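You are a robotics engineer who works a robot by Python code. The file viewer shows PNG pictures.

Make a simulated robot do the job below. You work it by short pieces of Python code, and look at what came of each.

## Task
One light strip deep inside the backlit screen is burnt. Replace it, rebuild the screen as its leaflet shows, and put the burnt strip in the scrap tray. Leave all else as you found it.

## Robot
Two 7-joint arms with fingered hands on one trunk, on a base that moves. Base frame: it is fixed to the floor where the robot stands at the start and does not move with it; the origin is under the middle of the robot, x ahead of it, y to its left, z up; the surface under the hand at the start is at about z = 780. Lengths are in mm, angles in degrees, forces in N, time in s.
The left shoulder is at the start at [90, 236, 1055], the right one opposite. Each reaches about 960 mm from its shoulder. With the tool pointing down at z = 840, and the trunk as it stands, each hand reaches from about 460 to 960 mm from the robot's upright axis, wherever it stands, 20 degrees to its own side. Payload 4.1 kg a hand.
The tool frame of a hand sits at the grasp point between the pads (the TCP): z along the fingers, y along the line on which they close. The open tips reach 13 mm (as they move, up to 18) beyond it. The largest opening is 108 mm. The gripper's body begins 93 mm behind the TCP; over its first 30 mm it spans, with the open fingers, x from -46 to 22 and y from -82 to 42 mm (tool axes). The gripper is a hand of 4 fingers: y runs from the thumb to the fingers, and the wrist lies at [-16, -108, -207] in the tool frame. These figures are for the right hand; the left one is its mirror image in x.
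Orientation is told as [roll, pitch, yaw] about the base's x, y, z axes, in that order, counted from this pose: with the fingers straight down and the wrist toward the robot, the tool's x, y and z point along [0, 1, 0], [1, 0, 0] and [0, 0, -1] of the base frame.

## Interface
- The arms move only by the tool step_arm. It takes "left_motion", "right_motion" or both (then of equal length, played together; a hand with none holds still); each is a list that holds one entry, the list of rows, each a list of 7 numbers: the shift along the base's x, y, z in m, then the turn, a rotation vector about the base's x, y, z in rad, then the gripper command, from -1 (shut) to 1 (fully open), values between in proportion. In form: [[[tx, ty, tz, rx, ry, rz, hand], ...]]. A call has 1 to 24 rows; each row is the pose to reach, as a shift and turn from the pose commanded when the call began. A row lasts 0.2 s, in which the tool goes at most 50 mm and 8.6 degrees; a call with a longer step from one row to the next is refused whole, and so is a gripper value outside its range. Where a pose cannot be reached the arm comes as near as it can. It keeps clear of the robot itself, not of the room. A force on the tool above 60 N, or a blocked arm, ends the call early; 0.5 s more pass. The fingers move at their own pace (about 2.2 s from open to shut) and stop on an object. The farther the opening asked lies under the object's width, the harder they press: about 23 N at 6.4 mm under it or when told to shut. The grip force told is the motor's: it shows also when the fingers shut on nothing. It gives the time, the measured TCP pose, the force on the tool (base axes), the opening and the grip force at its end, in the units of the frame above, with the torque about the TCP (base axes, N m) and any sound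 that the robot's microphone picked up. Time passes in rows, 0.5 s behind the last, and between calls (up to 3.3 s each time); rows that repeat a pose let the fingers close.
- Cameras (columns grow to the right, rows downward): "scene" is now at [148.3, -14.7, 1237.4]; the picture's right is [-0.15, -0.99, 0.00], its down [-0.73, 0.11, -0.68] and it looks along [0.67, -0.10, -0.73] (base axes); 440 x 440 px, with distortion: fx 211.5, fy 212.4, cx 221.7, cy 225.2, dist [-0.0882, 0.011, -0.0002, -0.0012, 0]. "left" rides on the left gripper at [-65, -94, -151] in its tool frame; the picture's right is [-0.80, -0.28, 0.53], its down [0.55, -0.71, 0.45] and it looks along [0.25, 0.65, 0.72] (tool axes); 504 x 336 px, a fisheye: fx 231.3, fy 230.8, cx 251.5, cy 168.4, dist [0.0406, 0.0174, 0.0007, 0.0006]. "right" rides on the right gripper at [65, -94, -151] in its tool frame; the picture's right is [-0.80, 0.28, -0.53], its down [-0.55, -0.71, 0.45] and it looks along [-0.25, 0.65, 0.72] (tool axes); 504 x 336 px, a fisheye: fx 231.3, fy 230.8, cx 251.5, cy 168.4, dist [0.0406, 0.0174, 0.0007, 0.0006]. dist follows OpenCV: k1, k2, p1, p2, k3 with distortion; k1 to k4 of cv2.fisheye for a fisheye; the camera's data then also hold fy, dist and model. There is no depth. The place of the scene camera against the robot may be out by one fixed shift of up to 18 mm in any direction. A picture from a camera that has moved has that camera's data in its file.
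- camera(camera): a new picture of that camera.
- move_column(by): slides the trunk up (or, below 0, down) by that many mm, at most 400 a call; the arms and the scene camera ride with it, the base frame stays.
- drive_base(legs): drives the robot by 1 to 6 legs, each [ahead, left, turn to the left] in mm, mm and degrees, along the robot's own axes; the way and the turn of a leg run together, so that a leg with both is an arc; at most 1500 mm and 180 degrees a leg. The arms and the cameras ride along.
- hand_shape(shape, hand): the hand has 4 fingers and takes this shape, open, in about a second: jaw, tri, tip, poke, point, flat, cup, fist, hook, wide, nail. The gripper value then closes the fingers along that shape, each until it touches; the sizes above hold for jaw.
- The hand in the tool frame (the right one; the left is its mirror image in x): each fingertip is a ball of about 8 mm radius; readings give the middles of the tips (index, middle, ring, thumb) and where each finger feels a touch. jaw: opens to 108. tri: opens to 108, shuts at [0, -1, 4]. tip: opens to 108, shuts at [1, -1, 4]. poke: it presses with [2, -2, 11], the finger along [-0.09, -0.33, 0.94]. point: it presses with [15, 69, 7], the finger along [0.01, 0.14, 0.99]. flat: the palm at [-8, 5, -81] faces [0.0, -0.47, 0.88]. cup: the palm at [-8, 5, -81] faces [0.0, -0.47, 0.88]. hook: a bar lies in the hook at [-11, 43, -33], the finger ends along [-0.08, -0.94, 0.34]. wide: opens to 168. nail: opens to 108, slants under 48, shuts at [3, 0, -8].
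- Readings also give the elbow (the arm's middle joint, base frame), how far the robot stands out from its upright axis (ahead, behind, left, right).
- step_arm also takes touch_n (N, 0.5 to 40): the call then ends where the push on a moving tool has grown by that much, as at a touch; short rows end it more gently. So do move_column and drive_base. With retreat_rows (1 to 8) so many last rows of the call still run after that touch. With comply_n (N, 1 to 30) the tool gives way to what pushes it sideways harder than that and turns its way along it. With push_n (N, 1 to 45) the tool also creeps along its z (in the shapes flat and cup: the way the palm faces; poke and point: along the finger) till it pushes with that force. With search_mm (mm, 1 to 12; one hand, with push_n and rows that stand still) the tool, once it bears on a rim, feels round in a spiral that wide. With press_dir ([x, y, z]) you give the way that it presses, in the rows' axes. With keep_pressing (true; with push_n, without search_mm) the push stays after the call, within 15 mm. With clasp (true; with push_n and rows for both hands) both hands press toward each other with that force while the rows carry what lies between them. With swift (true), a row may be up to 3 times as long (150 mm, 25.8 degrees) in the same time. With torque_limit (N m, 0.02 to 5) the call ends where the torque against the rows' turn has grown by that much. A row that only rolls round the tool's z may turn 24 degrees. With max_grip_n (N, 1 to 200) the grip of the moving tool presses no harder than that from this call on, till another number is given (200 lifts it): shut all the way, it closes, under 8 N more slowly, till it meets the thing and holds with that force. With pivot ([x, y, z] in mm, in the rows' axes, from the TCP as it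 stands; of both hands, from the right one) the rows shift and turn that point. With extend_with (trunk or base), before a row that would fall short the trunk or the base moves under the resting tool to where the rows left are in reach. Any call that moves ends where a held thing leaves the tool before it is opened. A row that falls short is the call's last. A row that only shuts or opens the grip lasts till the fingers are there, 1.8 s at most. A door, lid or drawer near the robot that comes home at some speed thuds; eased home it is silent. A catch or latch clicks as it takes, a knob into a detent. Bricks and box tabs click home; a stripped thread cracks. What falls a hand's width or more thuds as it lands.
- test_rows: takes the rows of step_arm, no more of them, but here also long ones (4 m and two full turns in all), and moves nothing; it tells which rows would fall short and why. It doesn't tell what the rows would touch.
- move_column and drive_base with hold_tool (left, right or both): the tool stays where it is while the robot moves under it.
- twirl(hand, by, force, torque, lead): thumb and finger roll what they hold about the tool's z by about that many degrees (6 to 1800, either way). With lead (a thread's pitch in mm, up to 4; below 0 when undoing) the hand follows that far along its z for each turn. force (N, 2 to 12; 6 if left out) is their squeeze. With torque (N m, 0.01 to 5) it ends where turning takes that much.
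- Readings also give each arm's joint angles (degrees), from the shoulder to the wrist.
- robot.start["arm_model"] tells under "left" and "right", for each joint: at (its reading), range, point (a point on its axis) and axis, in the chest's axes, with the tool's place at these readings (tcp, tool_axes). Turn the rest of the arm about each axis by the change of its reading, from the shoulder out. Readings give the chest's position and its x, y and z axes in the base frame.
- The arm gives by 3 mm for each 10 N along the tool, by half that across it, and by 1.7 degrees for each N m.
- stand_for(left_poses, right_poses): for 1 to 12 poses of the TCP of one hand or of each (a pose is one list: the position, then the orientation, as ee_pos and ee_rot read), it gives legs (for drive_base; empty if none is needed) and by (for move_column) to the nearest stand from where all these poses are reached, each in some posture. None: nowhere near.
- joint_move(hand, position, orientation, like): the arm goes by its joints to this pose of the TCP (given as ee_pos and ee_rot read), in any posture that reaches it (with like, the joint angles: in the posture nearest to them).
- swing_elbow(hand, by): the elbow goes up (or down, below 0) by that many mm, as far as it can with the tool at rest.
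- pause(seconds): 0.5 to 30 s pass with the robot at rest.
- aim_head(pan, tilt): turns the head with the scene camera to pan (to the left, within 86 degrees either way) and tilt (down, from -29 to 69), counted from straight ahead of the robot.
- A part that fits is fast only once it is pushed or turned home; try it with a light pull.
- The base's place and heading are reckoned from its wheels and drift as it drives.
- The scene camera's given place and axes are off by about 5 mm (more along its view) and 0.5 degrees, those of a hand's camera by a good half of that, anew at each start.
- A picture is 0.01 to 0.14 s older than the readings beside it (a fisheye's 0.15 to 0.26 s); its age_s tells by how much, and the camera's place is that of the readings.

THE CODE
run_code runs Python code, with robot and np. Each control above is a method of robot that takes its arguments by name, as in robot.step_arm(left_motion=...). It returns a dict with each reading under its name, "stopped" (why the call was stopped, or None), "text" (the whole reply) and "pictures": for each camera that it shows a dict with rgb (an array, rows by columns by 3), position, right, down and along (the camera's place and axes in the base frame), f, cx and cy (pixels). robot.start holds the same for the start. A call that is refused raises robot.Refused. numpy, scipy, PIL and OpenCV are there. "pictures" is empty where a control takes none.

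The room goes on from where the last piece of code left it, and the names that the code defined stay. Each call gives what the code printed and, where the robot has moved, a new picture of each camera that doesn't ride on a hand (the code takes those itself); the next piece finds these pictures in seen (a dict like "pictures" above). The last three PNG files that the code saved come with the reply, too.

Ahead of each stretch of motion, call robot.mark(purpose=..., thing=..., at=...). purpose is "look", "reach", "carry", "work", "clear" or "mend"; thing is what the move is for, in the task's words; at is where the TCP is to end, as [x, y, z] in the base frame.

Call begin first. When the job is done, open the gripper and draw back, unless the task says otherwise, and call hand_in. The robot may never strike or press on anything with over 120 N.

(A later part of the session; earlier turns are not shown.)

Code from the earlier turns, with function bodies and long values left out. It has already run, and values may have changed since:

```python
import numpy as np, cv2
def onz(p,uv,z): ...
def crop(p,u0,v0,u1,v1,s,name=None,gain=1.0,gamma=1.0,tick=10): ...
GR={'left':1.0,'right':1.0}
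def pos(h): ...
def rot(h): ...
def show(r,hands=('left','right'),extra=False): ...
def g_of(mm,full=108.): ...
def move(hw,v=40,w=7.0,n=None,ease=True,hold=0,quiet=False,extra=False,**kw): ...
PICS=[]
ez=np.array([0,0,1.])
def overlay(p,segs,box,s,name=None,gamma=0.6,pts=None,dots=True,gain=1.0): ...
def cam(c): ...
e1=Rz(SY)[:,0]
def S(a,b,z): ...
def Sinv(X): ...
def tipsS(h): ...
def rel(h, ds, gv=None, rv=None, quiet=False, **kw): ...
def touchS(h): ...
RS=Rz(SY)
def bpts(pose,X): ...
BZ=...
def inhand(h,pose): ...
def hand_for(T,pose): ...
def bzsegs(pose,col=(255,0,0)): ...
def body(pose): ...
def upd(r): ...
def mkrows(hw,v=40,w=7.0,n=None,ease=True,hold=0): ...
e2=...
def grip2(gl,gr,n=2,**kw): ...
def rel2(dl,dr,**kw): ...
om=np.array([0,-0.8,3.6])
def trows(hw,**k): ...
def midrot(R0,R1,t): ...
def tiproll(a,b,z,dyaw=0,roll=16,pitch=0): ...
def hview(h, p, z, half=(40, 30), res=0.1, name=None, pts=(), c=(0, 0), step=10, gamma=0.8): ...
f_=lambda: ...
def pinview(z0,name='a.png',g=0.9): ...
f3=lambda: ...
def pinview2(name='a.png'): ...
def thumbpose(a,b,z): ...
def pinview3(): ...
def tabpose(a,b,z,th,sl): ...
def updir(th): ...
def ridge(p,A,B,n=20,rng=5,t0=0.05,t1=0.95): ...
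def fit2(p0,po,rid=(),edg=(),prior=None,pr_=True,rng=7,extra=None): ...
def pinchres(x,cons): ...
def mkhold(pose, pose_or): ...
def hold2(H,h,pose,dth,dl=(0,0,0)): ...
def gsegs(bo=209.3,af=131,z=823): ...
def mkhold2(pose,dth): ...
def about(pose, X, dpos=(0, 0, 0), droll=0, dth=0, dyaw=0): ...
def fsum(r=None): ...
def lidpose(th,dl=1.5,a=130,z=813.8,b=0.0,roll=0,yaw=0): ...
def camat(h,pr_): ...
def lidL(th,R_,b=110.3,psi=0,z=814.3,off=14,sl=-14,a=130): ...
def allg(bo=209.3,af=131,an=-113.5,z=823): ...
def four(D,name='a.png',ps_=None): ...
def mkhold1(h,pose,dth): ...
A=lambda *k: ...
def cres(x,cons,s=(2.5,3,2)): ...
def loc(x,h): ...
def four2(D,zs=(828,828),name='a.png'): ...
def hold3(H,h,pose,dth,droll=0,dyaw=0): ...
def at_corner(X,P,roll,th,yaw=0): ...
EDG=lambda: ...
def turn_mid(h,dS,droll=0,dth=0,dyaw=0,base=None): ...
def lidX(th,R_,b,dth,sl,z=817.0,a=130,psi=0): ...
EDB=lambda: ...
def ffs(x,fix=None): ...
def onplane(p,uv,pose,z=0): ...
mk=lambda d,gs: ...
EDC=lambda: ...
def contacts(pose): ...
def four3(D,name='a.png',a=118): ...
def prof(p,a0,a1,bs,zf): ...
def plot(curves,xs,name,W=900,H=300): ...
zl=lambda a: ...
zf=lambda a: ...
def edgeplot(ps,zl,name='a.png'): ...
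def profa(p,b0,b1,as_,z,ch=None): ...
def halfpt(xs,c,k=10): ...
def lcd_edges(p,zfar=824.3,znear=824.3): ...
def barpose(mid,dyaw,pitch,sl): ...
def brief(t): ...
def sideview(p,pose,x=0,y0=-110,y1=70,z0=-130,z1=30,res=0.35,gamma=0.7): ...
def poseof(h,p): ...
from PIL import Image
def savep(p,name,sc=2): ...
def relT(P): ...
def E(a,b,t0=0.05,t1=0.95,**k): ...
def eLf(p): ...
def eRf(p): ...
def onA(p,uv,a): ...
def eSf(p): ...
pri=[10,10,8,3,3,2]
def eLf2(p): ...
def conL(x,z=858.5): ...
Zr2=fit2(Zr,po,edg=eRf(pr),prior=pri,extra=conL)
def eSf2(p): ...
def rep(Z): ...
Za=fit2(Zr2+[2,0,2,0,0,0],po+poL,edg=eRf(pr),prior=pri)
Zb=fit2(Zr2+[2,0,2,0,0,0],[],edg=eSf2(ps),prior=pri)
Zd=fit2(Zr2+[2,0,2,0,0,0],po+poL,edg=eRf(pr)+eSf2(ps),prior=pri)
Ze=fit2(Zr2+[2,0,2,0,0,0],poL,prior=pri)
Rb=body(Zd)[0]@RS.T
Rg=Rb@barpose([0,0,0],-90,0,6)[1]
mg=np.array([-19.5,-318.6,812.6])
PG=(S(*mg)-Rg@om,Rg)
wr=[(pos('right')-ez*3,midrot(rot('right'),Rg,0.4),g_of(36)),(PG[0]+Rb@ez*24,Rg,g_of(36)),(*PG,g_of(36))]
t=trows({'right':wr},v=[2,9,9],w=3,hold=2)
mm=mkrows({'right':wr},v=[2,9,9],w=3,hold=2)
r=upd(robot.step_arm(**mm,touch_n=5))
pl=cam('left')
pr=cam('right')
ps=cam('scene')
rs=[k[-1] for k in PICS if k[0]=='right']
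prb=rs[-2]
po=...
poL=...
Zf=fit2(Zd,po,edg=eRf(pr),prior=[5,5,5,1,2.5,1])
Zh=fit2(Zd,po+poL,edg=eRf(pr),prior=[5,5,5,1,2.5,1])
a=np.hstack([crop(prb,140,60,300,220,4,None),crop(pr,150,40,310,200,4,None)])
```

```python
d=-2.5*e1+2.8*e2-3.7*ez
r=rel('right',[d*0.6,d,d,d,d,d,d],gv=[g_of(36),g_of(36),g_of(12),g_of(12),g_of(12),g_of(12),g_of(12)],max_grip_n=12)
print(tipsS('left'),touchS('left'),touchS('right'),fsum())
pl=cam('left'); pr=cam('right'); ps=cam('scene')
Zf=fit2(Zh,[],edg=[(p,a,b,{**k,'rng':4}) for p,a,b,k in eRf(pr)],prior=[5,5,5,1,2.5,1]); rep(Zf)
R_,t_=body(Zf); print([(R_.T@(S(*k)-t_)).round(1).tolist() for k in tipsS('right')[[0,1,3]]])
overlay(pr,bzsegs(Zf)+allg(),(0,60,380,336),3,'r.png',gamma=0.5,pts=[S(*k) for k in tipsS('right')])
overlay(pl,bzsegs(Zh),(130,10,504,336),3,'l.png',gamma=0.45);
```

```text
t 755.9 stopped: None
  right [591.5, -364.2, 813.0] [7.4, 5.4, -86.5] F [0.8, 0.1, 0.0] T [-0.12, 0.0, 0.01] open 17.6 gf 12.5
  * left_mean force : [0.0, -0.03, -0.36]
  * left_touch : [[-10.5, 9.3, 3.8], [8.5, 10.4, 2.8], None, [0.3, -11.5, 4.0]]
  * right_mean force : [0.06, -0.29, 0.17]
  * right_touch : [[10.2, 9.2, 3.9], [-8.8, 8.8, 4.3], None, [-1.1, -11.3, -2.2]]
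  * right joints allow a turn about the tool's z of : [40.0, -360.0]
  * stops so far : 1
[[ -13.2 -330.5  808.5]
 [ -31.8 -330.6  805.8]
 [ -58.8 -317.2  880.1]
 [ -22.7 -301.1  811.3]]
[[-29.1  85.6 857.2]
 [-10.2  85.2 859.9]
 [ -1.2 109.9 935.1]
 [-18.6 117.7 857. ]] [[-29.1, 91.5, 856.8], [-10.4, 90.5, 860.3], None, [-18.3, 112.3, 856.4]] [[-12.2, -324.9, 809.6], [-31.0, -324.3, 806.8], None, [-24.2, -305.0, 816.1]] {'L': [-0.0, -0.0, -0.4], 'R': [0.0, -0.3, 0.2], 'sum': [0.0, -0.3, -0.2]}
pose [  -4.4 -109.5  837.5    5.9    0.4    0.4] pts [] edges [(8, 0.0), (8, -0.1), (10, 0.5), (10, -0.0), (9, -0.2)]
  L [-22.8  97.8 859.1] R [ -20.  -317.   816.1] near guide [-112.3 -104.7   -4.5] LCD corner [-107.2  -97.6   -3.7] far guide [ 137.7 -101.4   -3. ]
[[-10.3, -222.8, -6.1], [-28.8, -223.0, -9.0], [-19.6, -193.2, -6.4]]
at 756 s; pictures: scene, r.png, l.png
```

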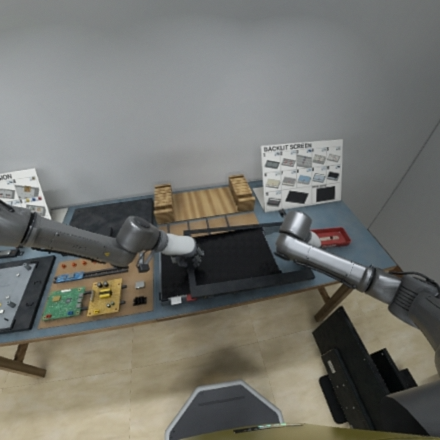

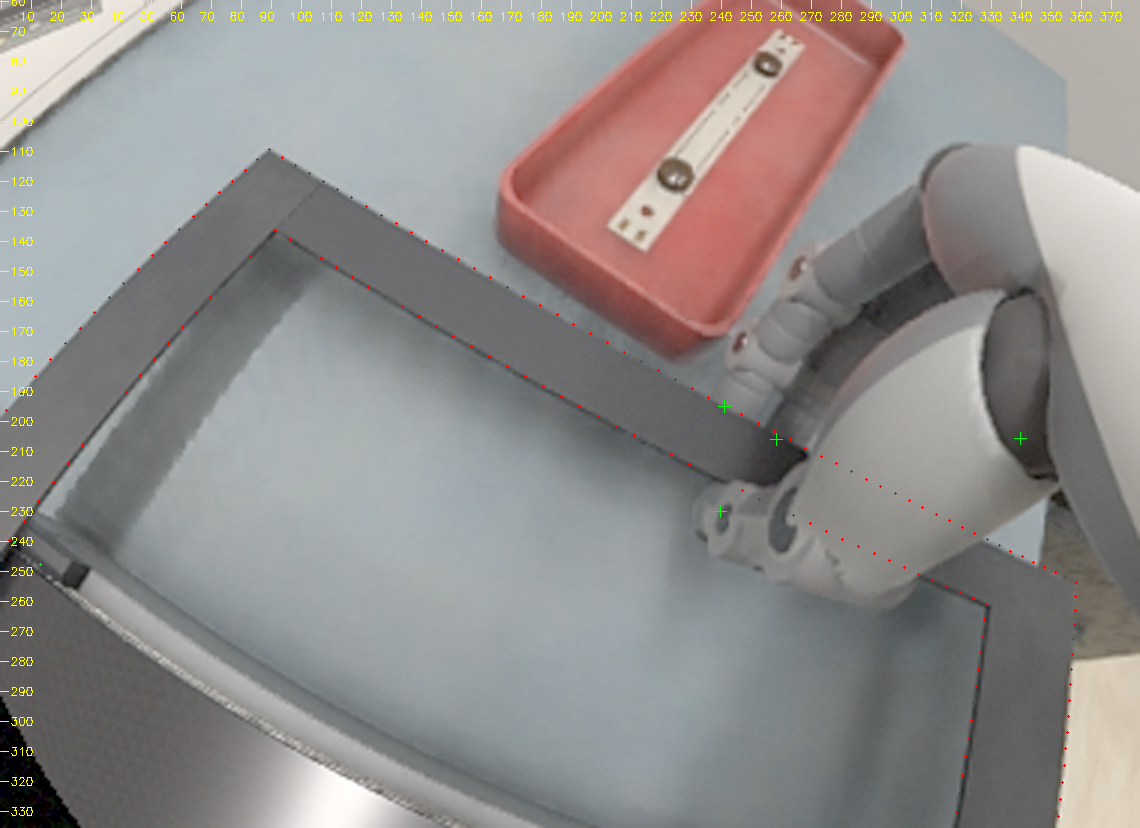

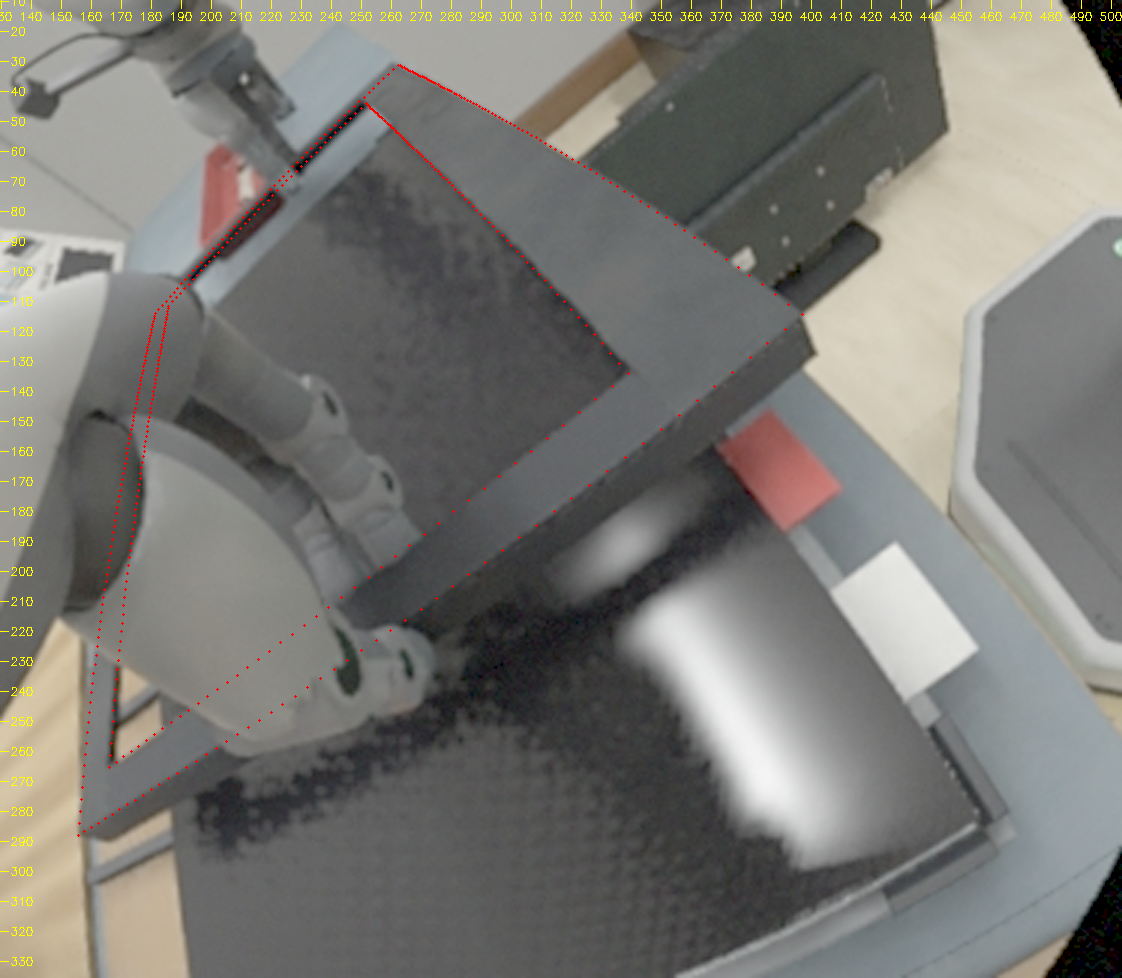

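```python
Zc=np.array([-3.5,-108.6,837.3,6.1,0.3,0.2])
TR=inhand('right',Zc); R_,t_=body(Zc); mLb=R_.T@(pos('left')+rot('left')@om-t_); RL0=rot('left').copy(); print(mLb)
def leftfor(p,Z0=Zc.copy()):
    q=np.array(p,float); q0=np.array(Z0,float); q[3]=q0[3]=0
    R=body(q)[0]@body(q0)[0].T@RL0
    return bpts(p,mLb)-R@om,R
path=[np.array([-2.8,-109.2,847.5,3.2,0.2,0.15]),np.array([-1.5,-106,852,0.8,0,0.1]),np.array([0,-75,851,0,0,0]),np.array([0.5,-10,848,0,0,0]),np.array([0.5,-0.4,845,0,0,0])]
hw={'left':[leftfor(p) for p in path],'right':[hand_for(TR,p) for p in path]}
for h in hw: print(h,[Sinv(k[0]+k[1]@om).round(1).tolist() for k in hw[h]])
vv=[8,10,15,16,7]
t=trows(hw,v=vv,hold=2); print(t)
if 'every row' in t[1][0] and t[0]<=24:
    robot.mark(purpose='carry',thing='bezel',at=[float(k) for k in hw['right'][-1][0]])
    r=move(hw,v=vv,hold=2)
    print(tipsS('left'),tipsS('right'),touchS('left'),touchS('right'),fsum())
    pl=cam('left'); pr=cam('right'); ps=cam('scene')
    Zn=path[-1]
    overlay(pl,bzsegs(Zn)+allg(),(130,10,504,336),3,'l.png',gamma=0.45)
    overlay(pr,bzsegs(Zn)+allg(),(0,60,380,336),3,'r.png',gamma=0.5)
    overlay(ps,bzsegs(Zn)+allg(),(135,200,305,320),6,'s.png',gamma=0.5);
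```

```text
[-14.42 211.23  -2.25]
left [[-17.8, 101.8, 857.1], [-16.3, 105.2, 852.7], [-14.4, 136.2, 848.7], [-13.9, 201.2, 845.7], [-13.9, 210.8, 842.7]]
right [[-21.8, -316.6, 830.2], [-20.7, -314.0, 843.3], [-19.5, -283.0, 845.2], [-19.0, -218.0, 842.2], [-19.0, -208.4, 839.2]]
(15, ['every row is in reach'])
t 759.4 stopped: None
  left [568.0, 161.7, 845.5] [7.6, -4.3, -86.8] F [0.0, 2.5, -0.1] T [0.03, 0.0, -0.02] open 17.8 gf 12.1
  right [588.8, -256.6, 843.4] [7.7, -0.3, -86.8] F [-1.0, -1.7, 0.1] T [-0.14, 0.05, 0.02] open 17.4 gf 12.0
  * left_mean force : [-0.48, 1.41, -0.53]
  * left_touch : [[-8.9, 9.8, 0.0], [8.8, 8.3, 2.9], None, [0.2, -11.3, 3.7]]
  * right_mean force : [0.17, -1.48, -0.86]
  * right_touch : [[10.2, 9.5, 3.3], [-8.7, 8.9, 4.1], None, [1.3, -11.9, -5.0]]
  * left joints allow a turn about the tool's z of : [270.0, -150.0]
  * right joints allow a turn about the tool's z of : [10.0, -360.0]
  * stops so far : 1
[[-24.9 196.5 841. ]
 [ -5.5 196.  844. ]
 [  2.6 219.1 919.5]
 [-14.3 227.  841.3]] [[  -9.1 -223.   841. ]
 [ -27.2 -222.4  837.6]
 [ -55.4 -202.8  910.1]
 [ -18.  -193.7  841.5]] [[-23.8, 200.5, 845.1], [-5.8, 201.9, 844.4], None, [-14.2, 221.3, 841.0]] [[-8.6, -218.0, 841.5], [-27.2, -217.4, 838.2], None, [-18.4, -196.5, 848.5]] {'L': [-0.4, 1.4, -0.5], 'R': [0.1, -1.5, -0.9], 'sum': [-0.3, -0.1, -1.4]}
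at 759 s; pictures: scene, l.png, r.png, s.png
```

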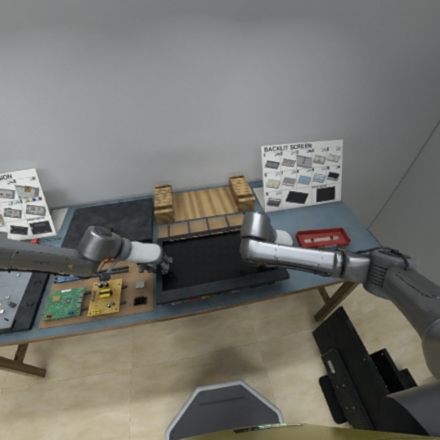

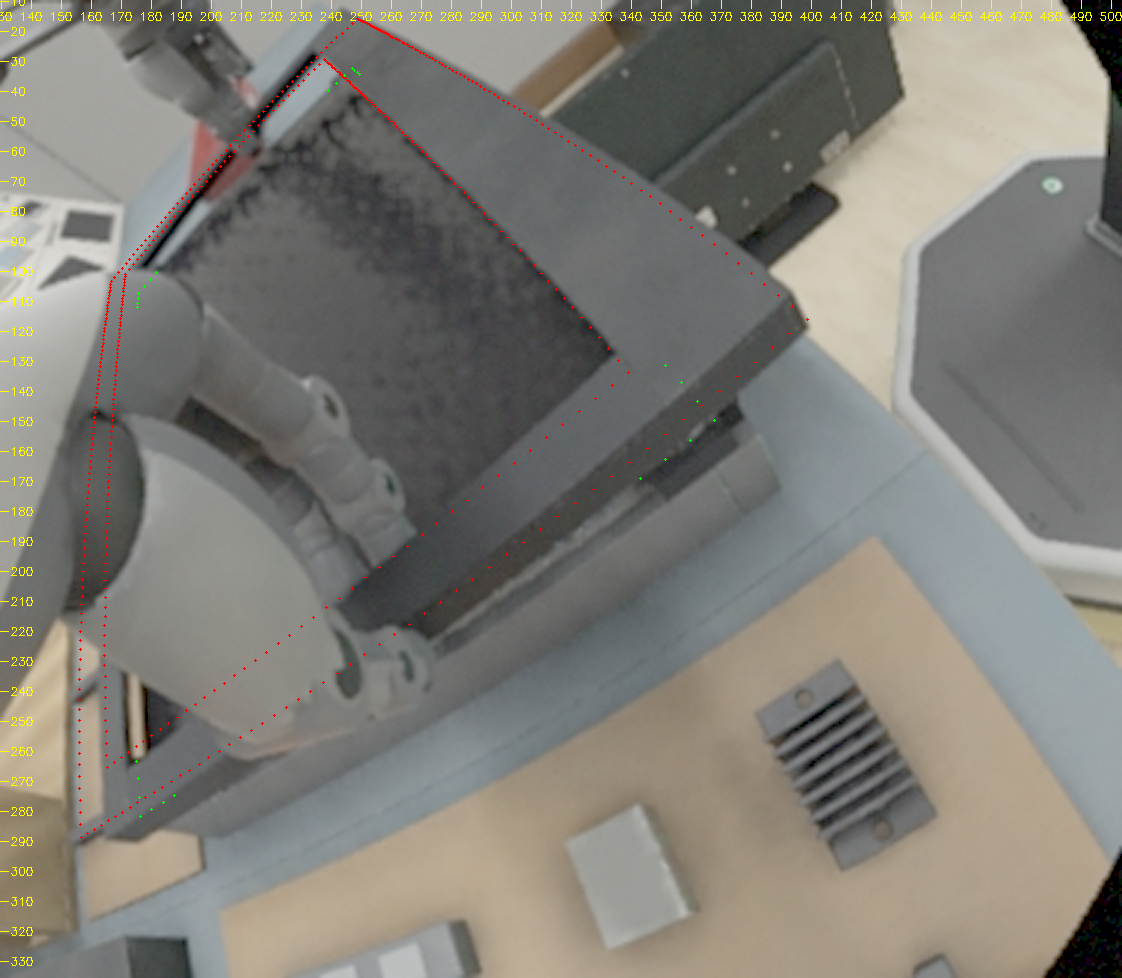

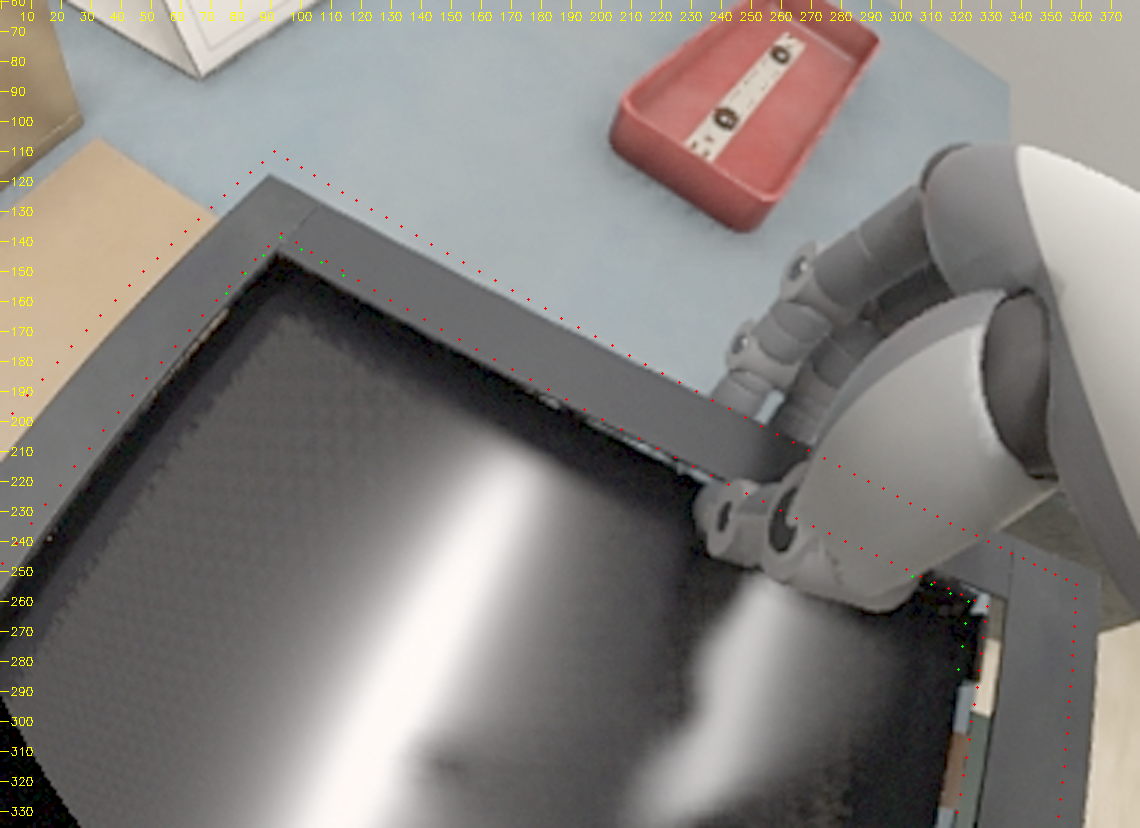

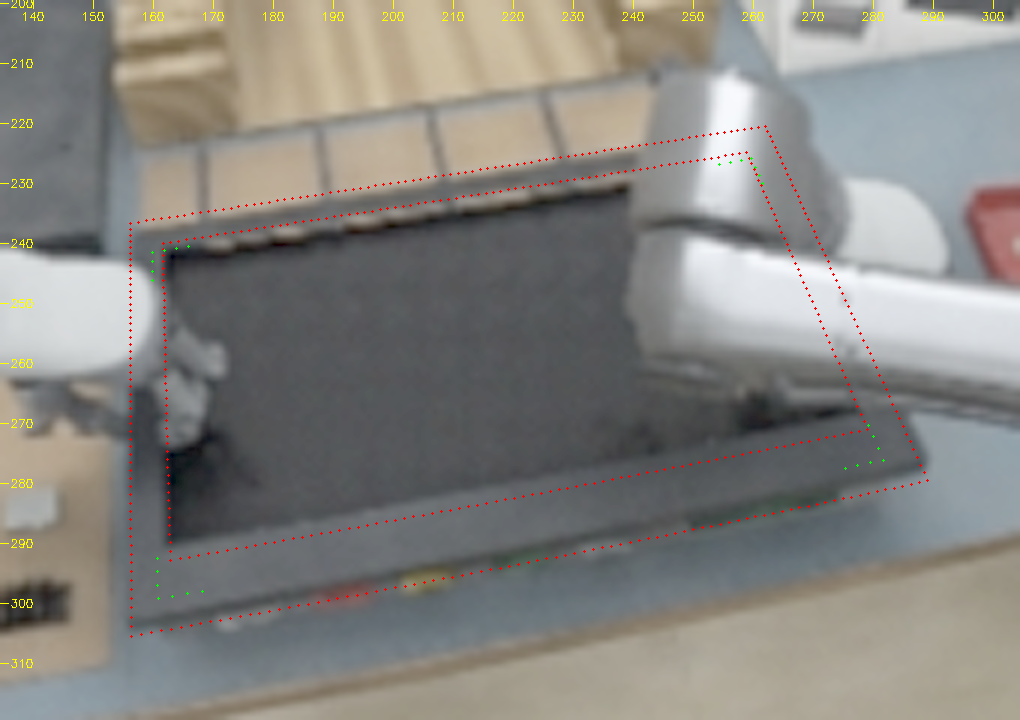

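```python
po=[(pr,BZ['ofr'],np.array([89.5,117.5])),(pr,BZ['ifr'],np.array([92.5,143.5])),(pr,BZ['inr'],np.array([335.5,259.5])),(pr,BZ['onr'],np.array([366.5,251.5]))]
poL=[(pl,BZ['inl'],np.array([335.,127.])),(pl,BZ['onl'],np.array([392.5,106.5])),(pl,BZ['ofl'],np.array([165.,288.5])),(pl,BZ['ifl'],np.array([172.5,265.]))]
Zg=np.array([0.5,-0.4,847,0,3.5,0])
pri=[6,6,8,1.5,3,1.5]
def eS3(p): return [(p,*E('onr','onl',0.02,0.12,rng=2)),(p,*E('inr','inl',0.03,0.3,rng=2)),(p,*E('inr','inl',0.7,0.97,rng=2)),(p,*E('ofr','ofl',0.25,0.97,rng=2)),(p,*E('ifr','ifl',0.3,0.9,rng=2)),(p,*E('inl','ifl',0.03,0.3,rng=2)),(p,*E('onl','ofl',0.03,0.4,rng=2)),(p,*E('onr','ofr',0.02,0.12,rng=2))]
def rep2(Z): print('   skirt corners',[Sinv(bpts(Z,np.array(BZ[k])+[0,0,-15])).round(1).tolist() for k in ('ofl','ofr','onl','onr')],'\n   bars',Sinv(bpts(Z,(-17,208.5,0))).round(1),Sinv(bpts(Z,(-17,-208.5,0))).round(1))
Za=fit2(Zg,po,edg=eRf(pr),prior=pri); rep2(Za)
Zb=fit2(Zg,poL,prior=pri); rep2(Zb)
Zh=fit2(Zg,po+poL,edg=eRf(pr),prior=pri); rep2(Zh)
Zs=fit2(Zh,[],edg=eS3(ps),prior=pri); rep2(Zs)
Zd=fit2(Zh,po+poL,edg=eRf(pr)+eS3(ps),prior=pri); rep2(Zd)
overlay(pl,bzsegs(Zd)+allg(),(130,10,504,336),3,'l.png',gamma=0.45)
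overlay(pr,bzsegs(Zd)+allg(),(0,60,380,336),3,'r.png',gamma=0.5)
overlay(ps,bzsegs(Zd)+allg(),(135,200,305,320),6,'s.png',gamma=0.5);
```

```text
pose [  0.8   1.1 844.7  -0.6   4.    0.2] pts [[0.1, -0.1], [-0.6, 0.0], [-1.0, 0.3], [-0.1, -0.0]] edges [(9, 0.1), (10, -0.0), (10, 0.1), (10, -0.1), (9, -0.1)]
   skirt corners [[138.1, 220.3, 817.6], [139.7, -217.7, 822.2], [-143.2, 219.5, 837.4], [-141.6, -218.5, 842.0]] 
   bars [-16.9 209.5 843.7] [ -15.3 -207.5  848.1]
pose [  2.6  -3.9 843.4  -0.3   3.1   0.8] pts [[-0.1, 0.1], [0.2, -0.1], [0.0, -0.2], [-0.0, 0.2]] edges []
   skirt corners [[137.9, 217.0, 819.6], [144.2, -221.0, 822.2], [-143.7, 213.0, 834.7], [-137.3, -225.0, 837.4]] 
   bars [-17.4 204.4 843. ] [ -11.4 -212.6  845.5]
pose [  1.1   0.6 845.9  -0.2   4.3   0.2] pts [[0.3, 0.2], [-0.4, 0.0], [-1.1, -0.5], [-0.2, -0.8], [-0.1, 1.1], [2.9, -0.2], [-0.3, 2.3], [-0.6, 2.8]] edges [(9, 0.3), (10, -0.1), (9, -0.2), (10, -0.0), (10, -0.2)]
   skirt corners [[138.2, 220.0, 819.8], [140.0, -218.0, 821.3], [-143.0, 219.0, 840.7], [-141.3, -219.0, 842.2]] 
   bars [-16.7 209.  846.4] [ -15.  -208.   847.8]
pose [  1.6  -0.5 847.2  -0.7   5.1  -0.7] pts [] edges [(10, 0.7), (9, -1.2), (10, -0.0), (10, -0.5), (10, 0.8), (10, -0.1), (6, 0.0), (10, -0.0)]
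   skirt corners [[141.9, 216.4, 817.1], [136.4, -221.6, 822.6], [-138.9, 220.2, 842.2], [-144.4, -217.7, 847.7]] 
   bars [-12.7 208.2 846.1] [ -17.9 -208.8  851.3]
pose [  1.6   0.5 846.   -0.2   4.5   0.2] pts [[0.3, 0.3], [-0.5, 0.0], [-1.1, -0.7], [-0.1, -1.0], [-1.3, 1.3], [1.7, -0.1], [-0.4, 2.4], [-0.7, 2.9]] edges [(9, 0.3), (10, -0.1), (9, -0.2), (10, 0.0), (10, -0.3), (10, 0.8), (9, -1.1), (10, -0.8), (10, -0.5), (10, 0.8), (9, -0.0), (8, 0.1), (10, -0.4)]
   skirt corners [[138.9, 219.8, 819.6], [140.2, -218.2, 820.8], [-142.3, 219.0, 841.5], [-141.0, -218.9, 842.7]] 
   bars [-16.  208.9 846.7] [ -14.7 -208.1  847.9]
at 759 s; pictures: l.png, r.png, s.png
```

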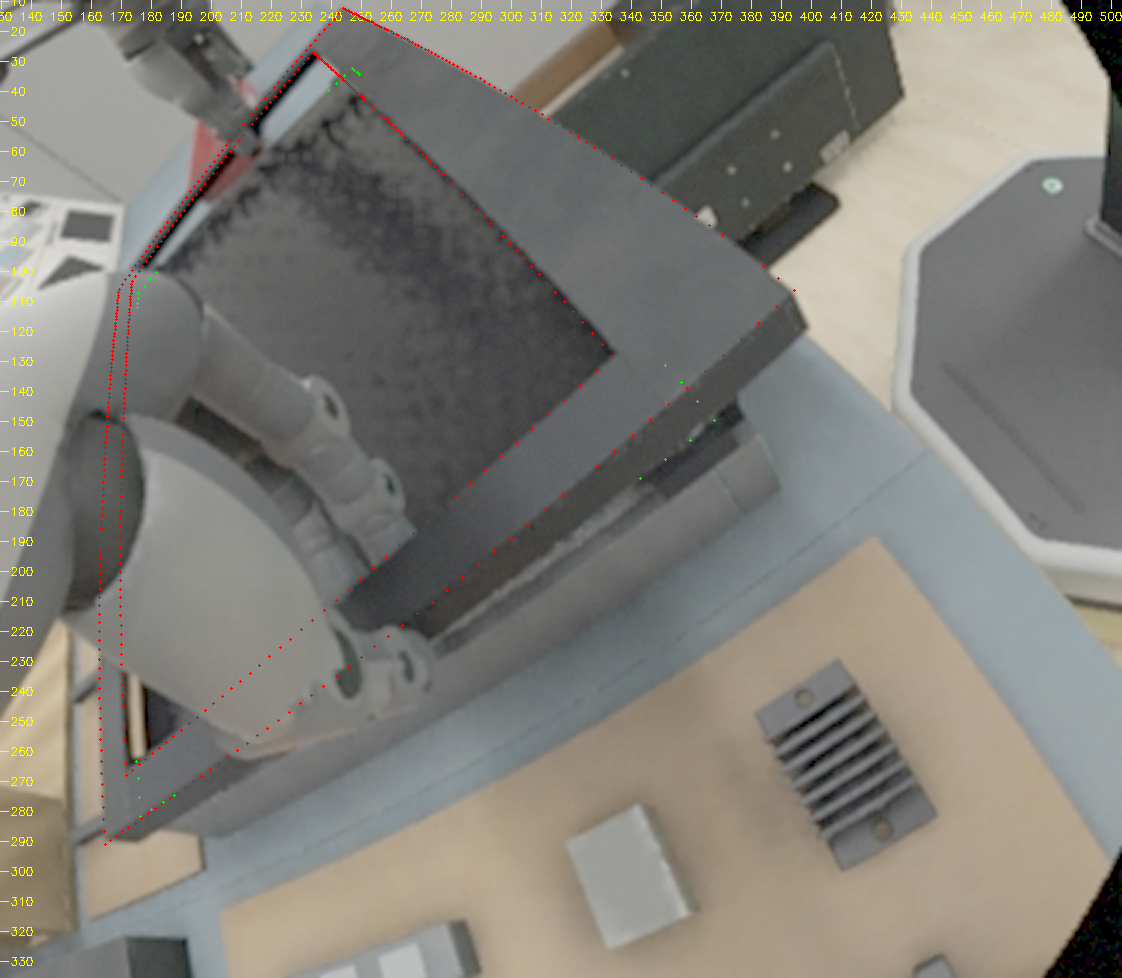

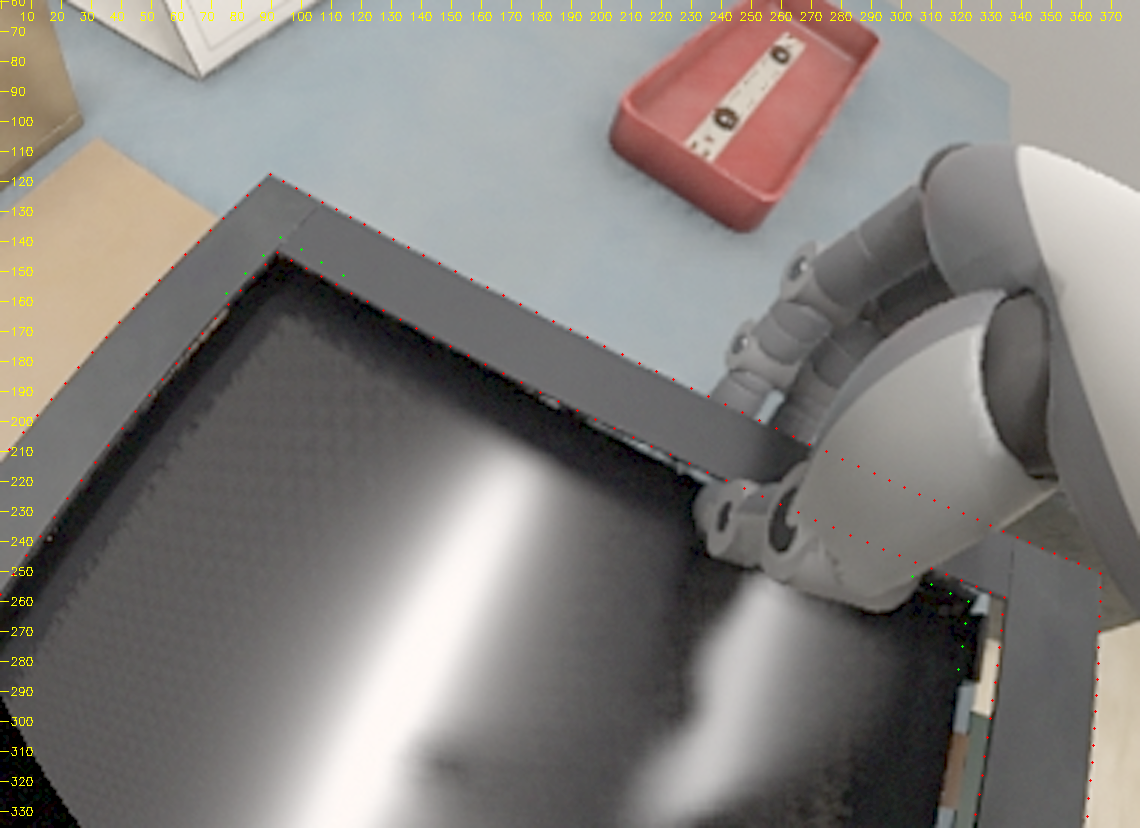

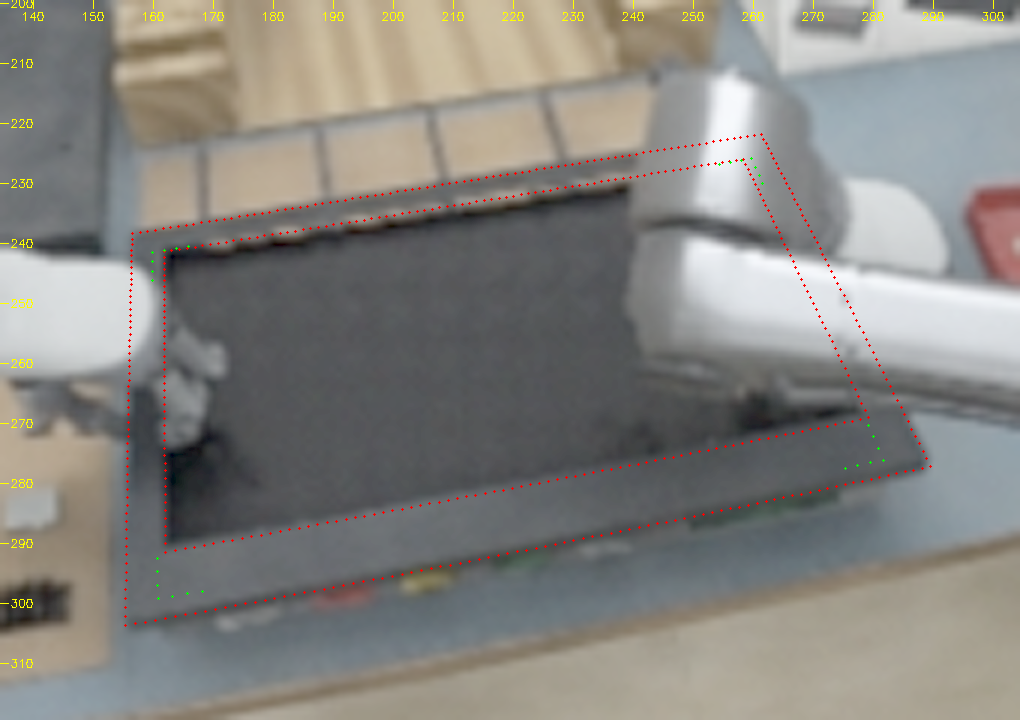

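```python
robot.mark(purpose='carry',thing='bezel',at=[float(k) for k in pos('right')-ez*8])
ds=[-e2*min(1.3,0.65*(i+1))-ez*z for i,z in enumerate([0.3,1,2.2,3.5,4.8,6,7,7.8,7.8,7.8])]
r=rel2(ds,ds,touch_n=4.5)
print(tipsS('left'),tipsS('right'),touchS('left'),touchS('right'),fsum())
pl=cam('left'); pr=cam('right'); ps=cam('scene')
Zg=Zd+[0,-1.3,-7.5,0,-0.5,0]
Za=fit2(Zg,[],edg=[(p,a,b,{**k,'rng':5}) for p,a,b,k in eRf(pr)],prior=pri); rep2(Za)
Zs=fit2(Za,[],edg=eS3(ps),prior=pri); rep2(Zs)
overlay(pl,bzsegs(Za)+allg(),(130,10,504,336),3,'l.png',gamma=0.45)
overlay(pr,bzsegs(Za)+allg(),(0,60,380,336),3,'r.png',gamma=0.5)
overlay(ps,bzsegs(Za)+allg(),(135,200,305,320),6,'s.png',gamma=0.5);
```

```text
t 762.6 stopped: None
  left [567.9, 160.2, 838.6] [7.7, -4.3, -86.6] F [-1.3, 3.8, -0.7] T [0.05, 0.0, 0.04] open 17.8 gf 13.0
  right [590.9, -259.0, 835.8] [7.6, -0.4, -86.7] F [-0.2, -1.3, 0.7] T [-0.12, 0.0, 0.02] open 17.7 gf 12.0
  * left_mean force : [0.14, 1.36, -0.36]
  * left_touch : [[-9.0, 8.8, 0.4], [9.0, 8.7, 3.2], None, [-0.3, -12.2, 3.2]]
  * right_mean force : [0.1, -0.59, 1.45]
  * right_touch : [[10.9, 8.9, 4.1], [-8.5, 9.4, 3.8], None, [-1.5, -11.9, -2.2]]
  * left joints allow a turn about the tool's z of : [270.0, -180.0]
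  * right joints allow a turn about the tool's z of : [20.0, -360.0]
  * stops so far : 1
[[-24.6 195.8 835.2]
 [ -5.8 193.9 838.4]
 [  2.3 217.7 912.6]
 [-14.6 225.5 834.4]] [[  -7.1 -225.5  833.4]
 [ -25.3 -224.9  830.1]
 [ -53.4 -205.3  902.6]
 [ -16.1 -196.2  833.9]] [[-24.0, 199.9, 837.7], [-5.7, 200.0, 837.3], None, [-15.0, 220.8, 834.5]] [[-5.8, -219.9, 833.2], [-25.1, -220.4, 831.0], None, [-18.9, -199.1, 837.7]] {'L': [0.2, 1.3, -0.4], 'R': [0.1, -0.6, 1.4], 'sum': [0.3, 0.8, 1.1]}
pose [ -0.8  -1.6 839.1  -0.5   3.6   0.5] pts [] edges [(9, -0.0), (10, -0.1), (10, 0.1), (10, 0.4), (9, -0.3)]
   skirt corners [[135.7, 218.3, 813.5], [139.2, -219.6, 817.4], [-145.7, 216.2, 831.1], [-142.2, -221.7, 835.0]] 
   bars [-19.4 206.8 838.3] [ -16.1 -210.2  842. ]
pose [  2.3  -2.6 841.5  -1.4   4.1  -0.8] pts [] edges [(10, 0.6), (9, -1.0), (10, -0.0), (10, 0.0), (10, -0.0), (10, -0.2), (9, 0.0), (10, 0.0)]
   skirt corners [[143.4, 213.8, 811.4], [137.3, -224.0, 821.9], [-137.9, 218.2, 831.4], [-144.0, -219.6, 841.8]] 
   bars [-11.8 206.1 837.7] [ -17.6 -210.7  847.7]
at 763 s; pictures: scene, l.png, r.png, s.png
```

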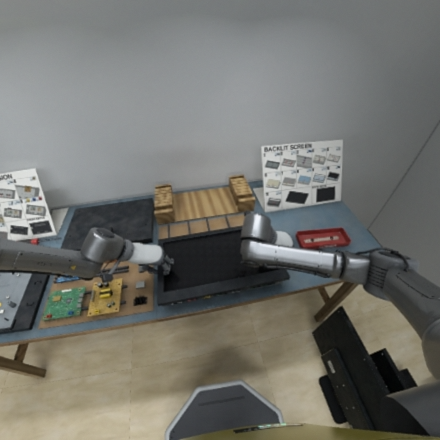

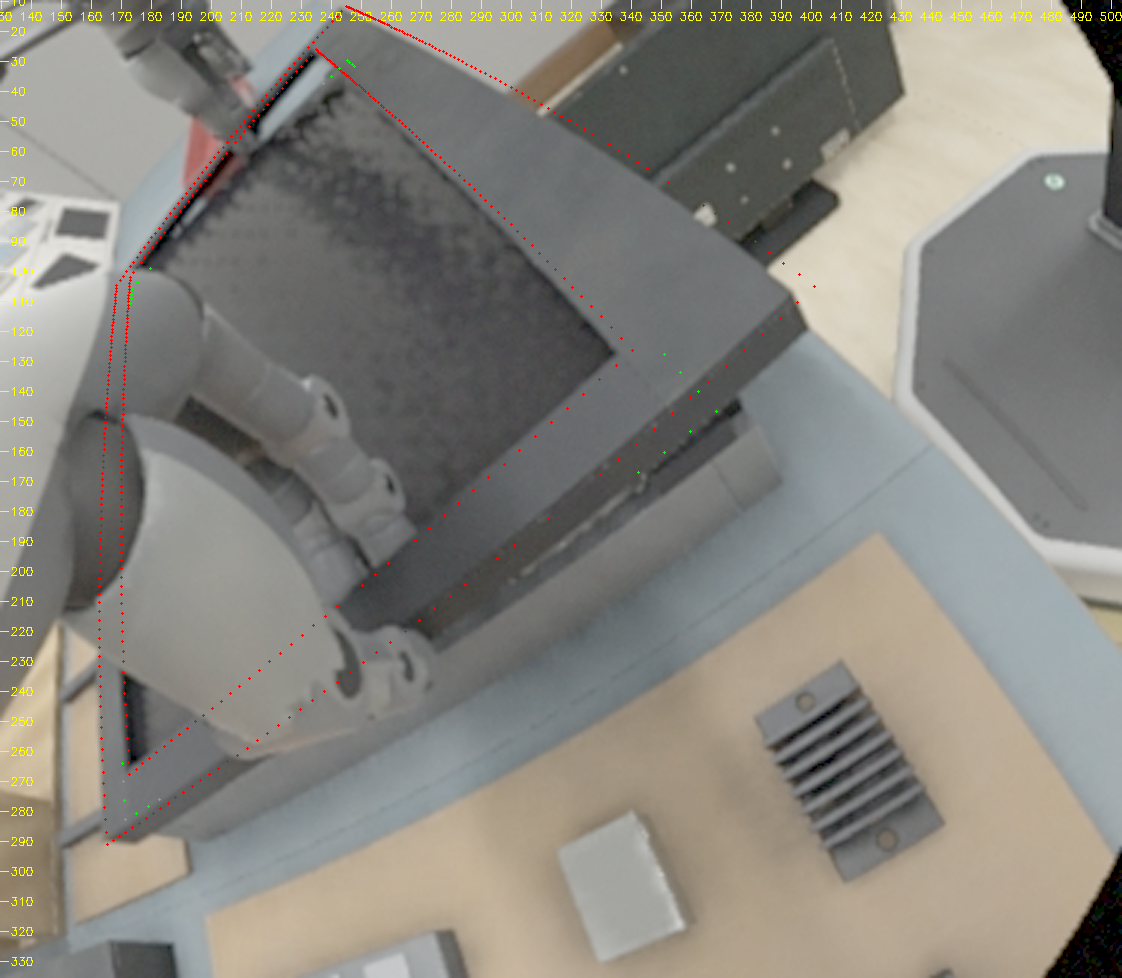

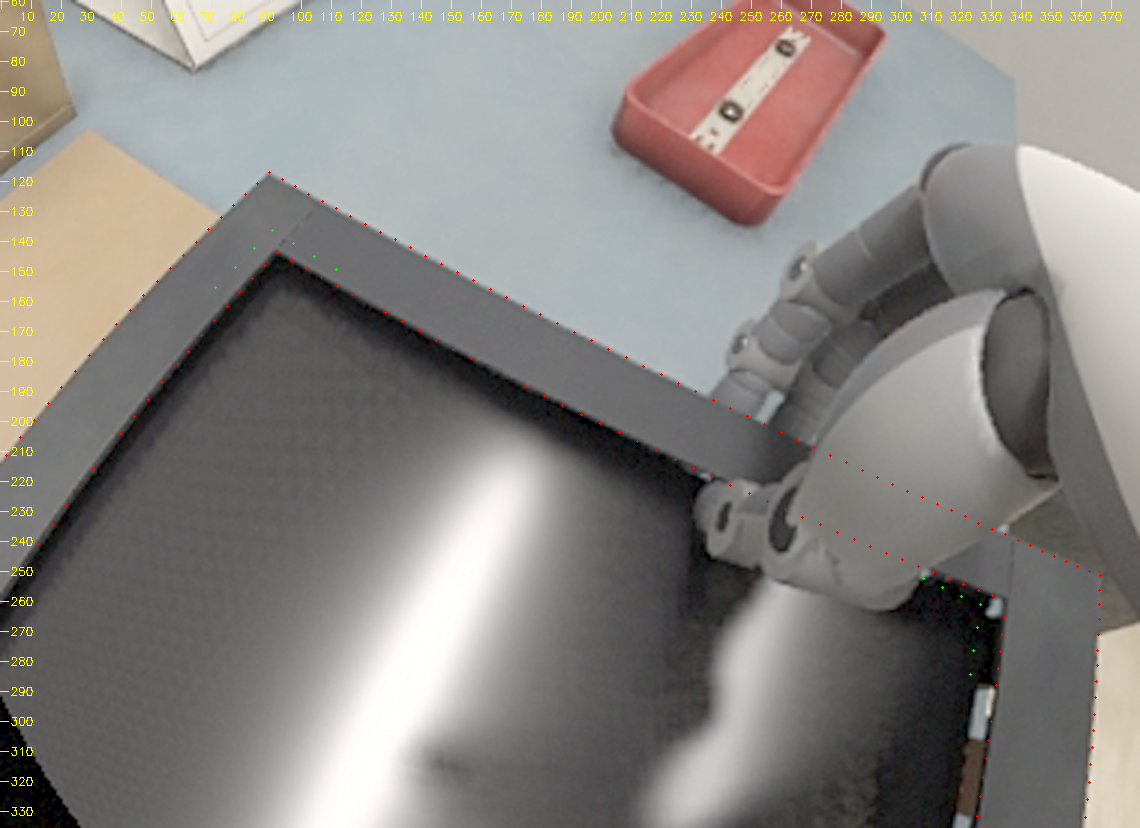

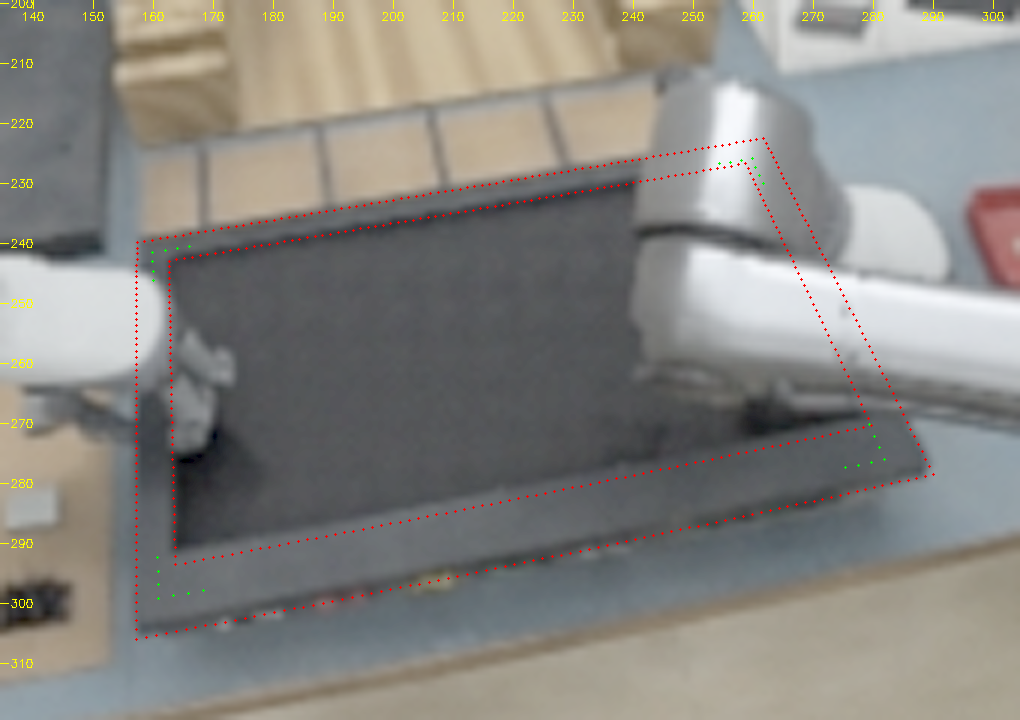

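```python
robot.mark(purpose='carry',thing='bezel',at=[float(k) for k in pos('right')])
r=grip2(g_of(32),g_of(34),n=2)
print(tipsS('left'),tipsS('right'),touchS('left'),touchS('right'),fsum())
pl=cam('left'); pr=cam('right'); ps=cam('scene')
Zseat=np.array([0,-0.4,827.6,0,0,0])
overlay(pl,bzsegs(Zseat)+allg(),(130,10,504,336),3,'l.png',gamma=0.45)
overlay(pr,bzsegs(Zseat)+allg(),(0,60,380,336),3,'r.png',gamma=0.5)
overlay(ps,bzsegs(Zseat)+allg(),(135,200,305,320),6,'s.png',gamma=0.5);
```

```text
t 765.0 stopped: None
  left [569.0, 157.5, 839.2] [7.8, -4.5, -86.7] F [-0.7, -0.4, 0.4] T [-0.03, -0.02, 0.01] open 33.4 gf 0.0
  right [590.3, -259.2, 836.7] [7.6, -0.1, -86.7] F [0.4, -0.6, 4.5] T [0.14, 0.05, -0.04] open 36.6 gf 0.0
  * left_mean force : [-0.23, 0.61, -0.16]
  * right_mean force : [0.09, -1.29, 2.99]
  * right_touch : [None, None, None, [-9.2, -30.3, 12.3]]
  * left joints allow a turn about the tool's z of : [270.0, -180.0]
  * right joints allow a turn about the tool's z of : [20.0, -360.0]
  * stops so far : 1
[[-24.  182.4 835. ]
 [ -4.4 182.9 838.1]
 [  4.5 219.  902. ]
 [-12.3 229.6 835. ]] [[  -7.6 -235.4  834.4]
 [ -26.1 -235.9  831.2]
 [ -52.5 -203.7  892.7]
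 [ -19.2 -184.5  833.2]] None [None, None, None, [-25.2, -180.9, 823.2]] {'L': [-0.2, 0.6, -0.2], 'R': [0.0, -1.3, 3.0], 'sum': [-0.2, -0.7, 2.8]}
at 765 s; pictures: scene, l.png, r.png, s.png
```

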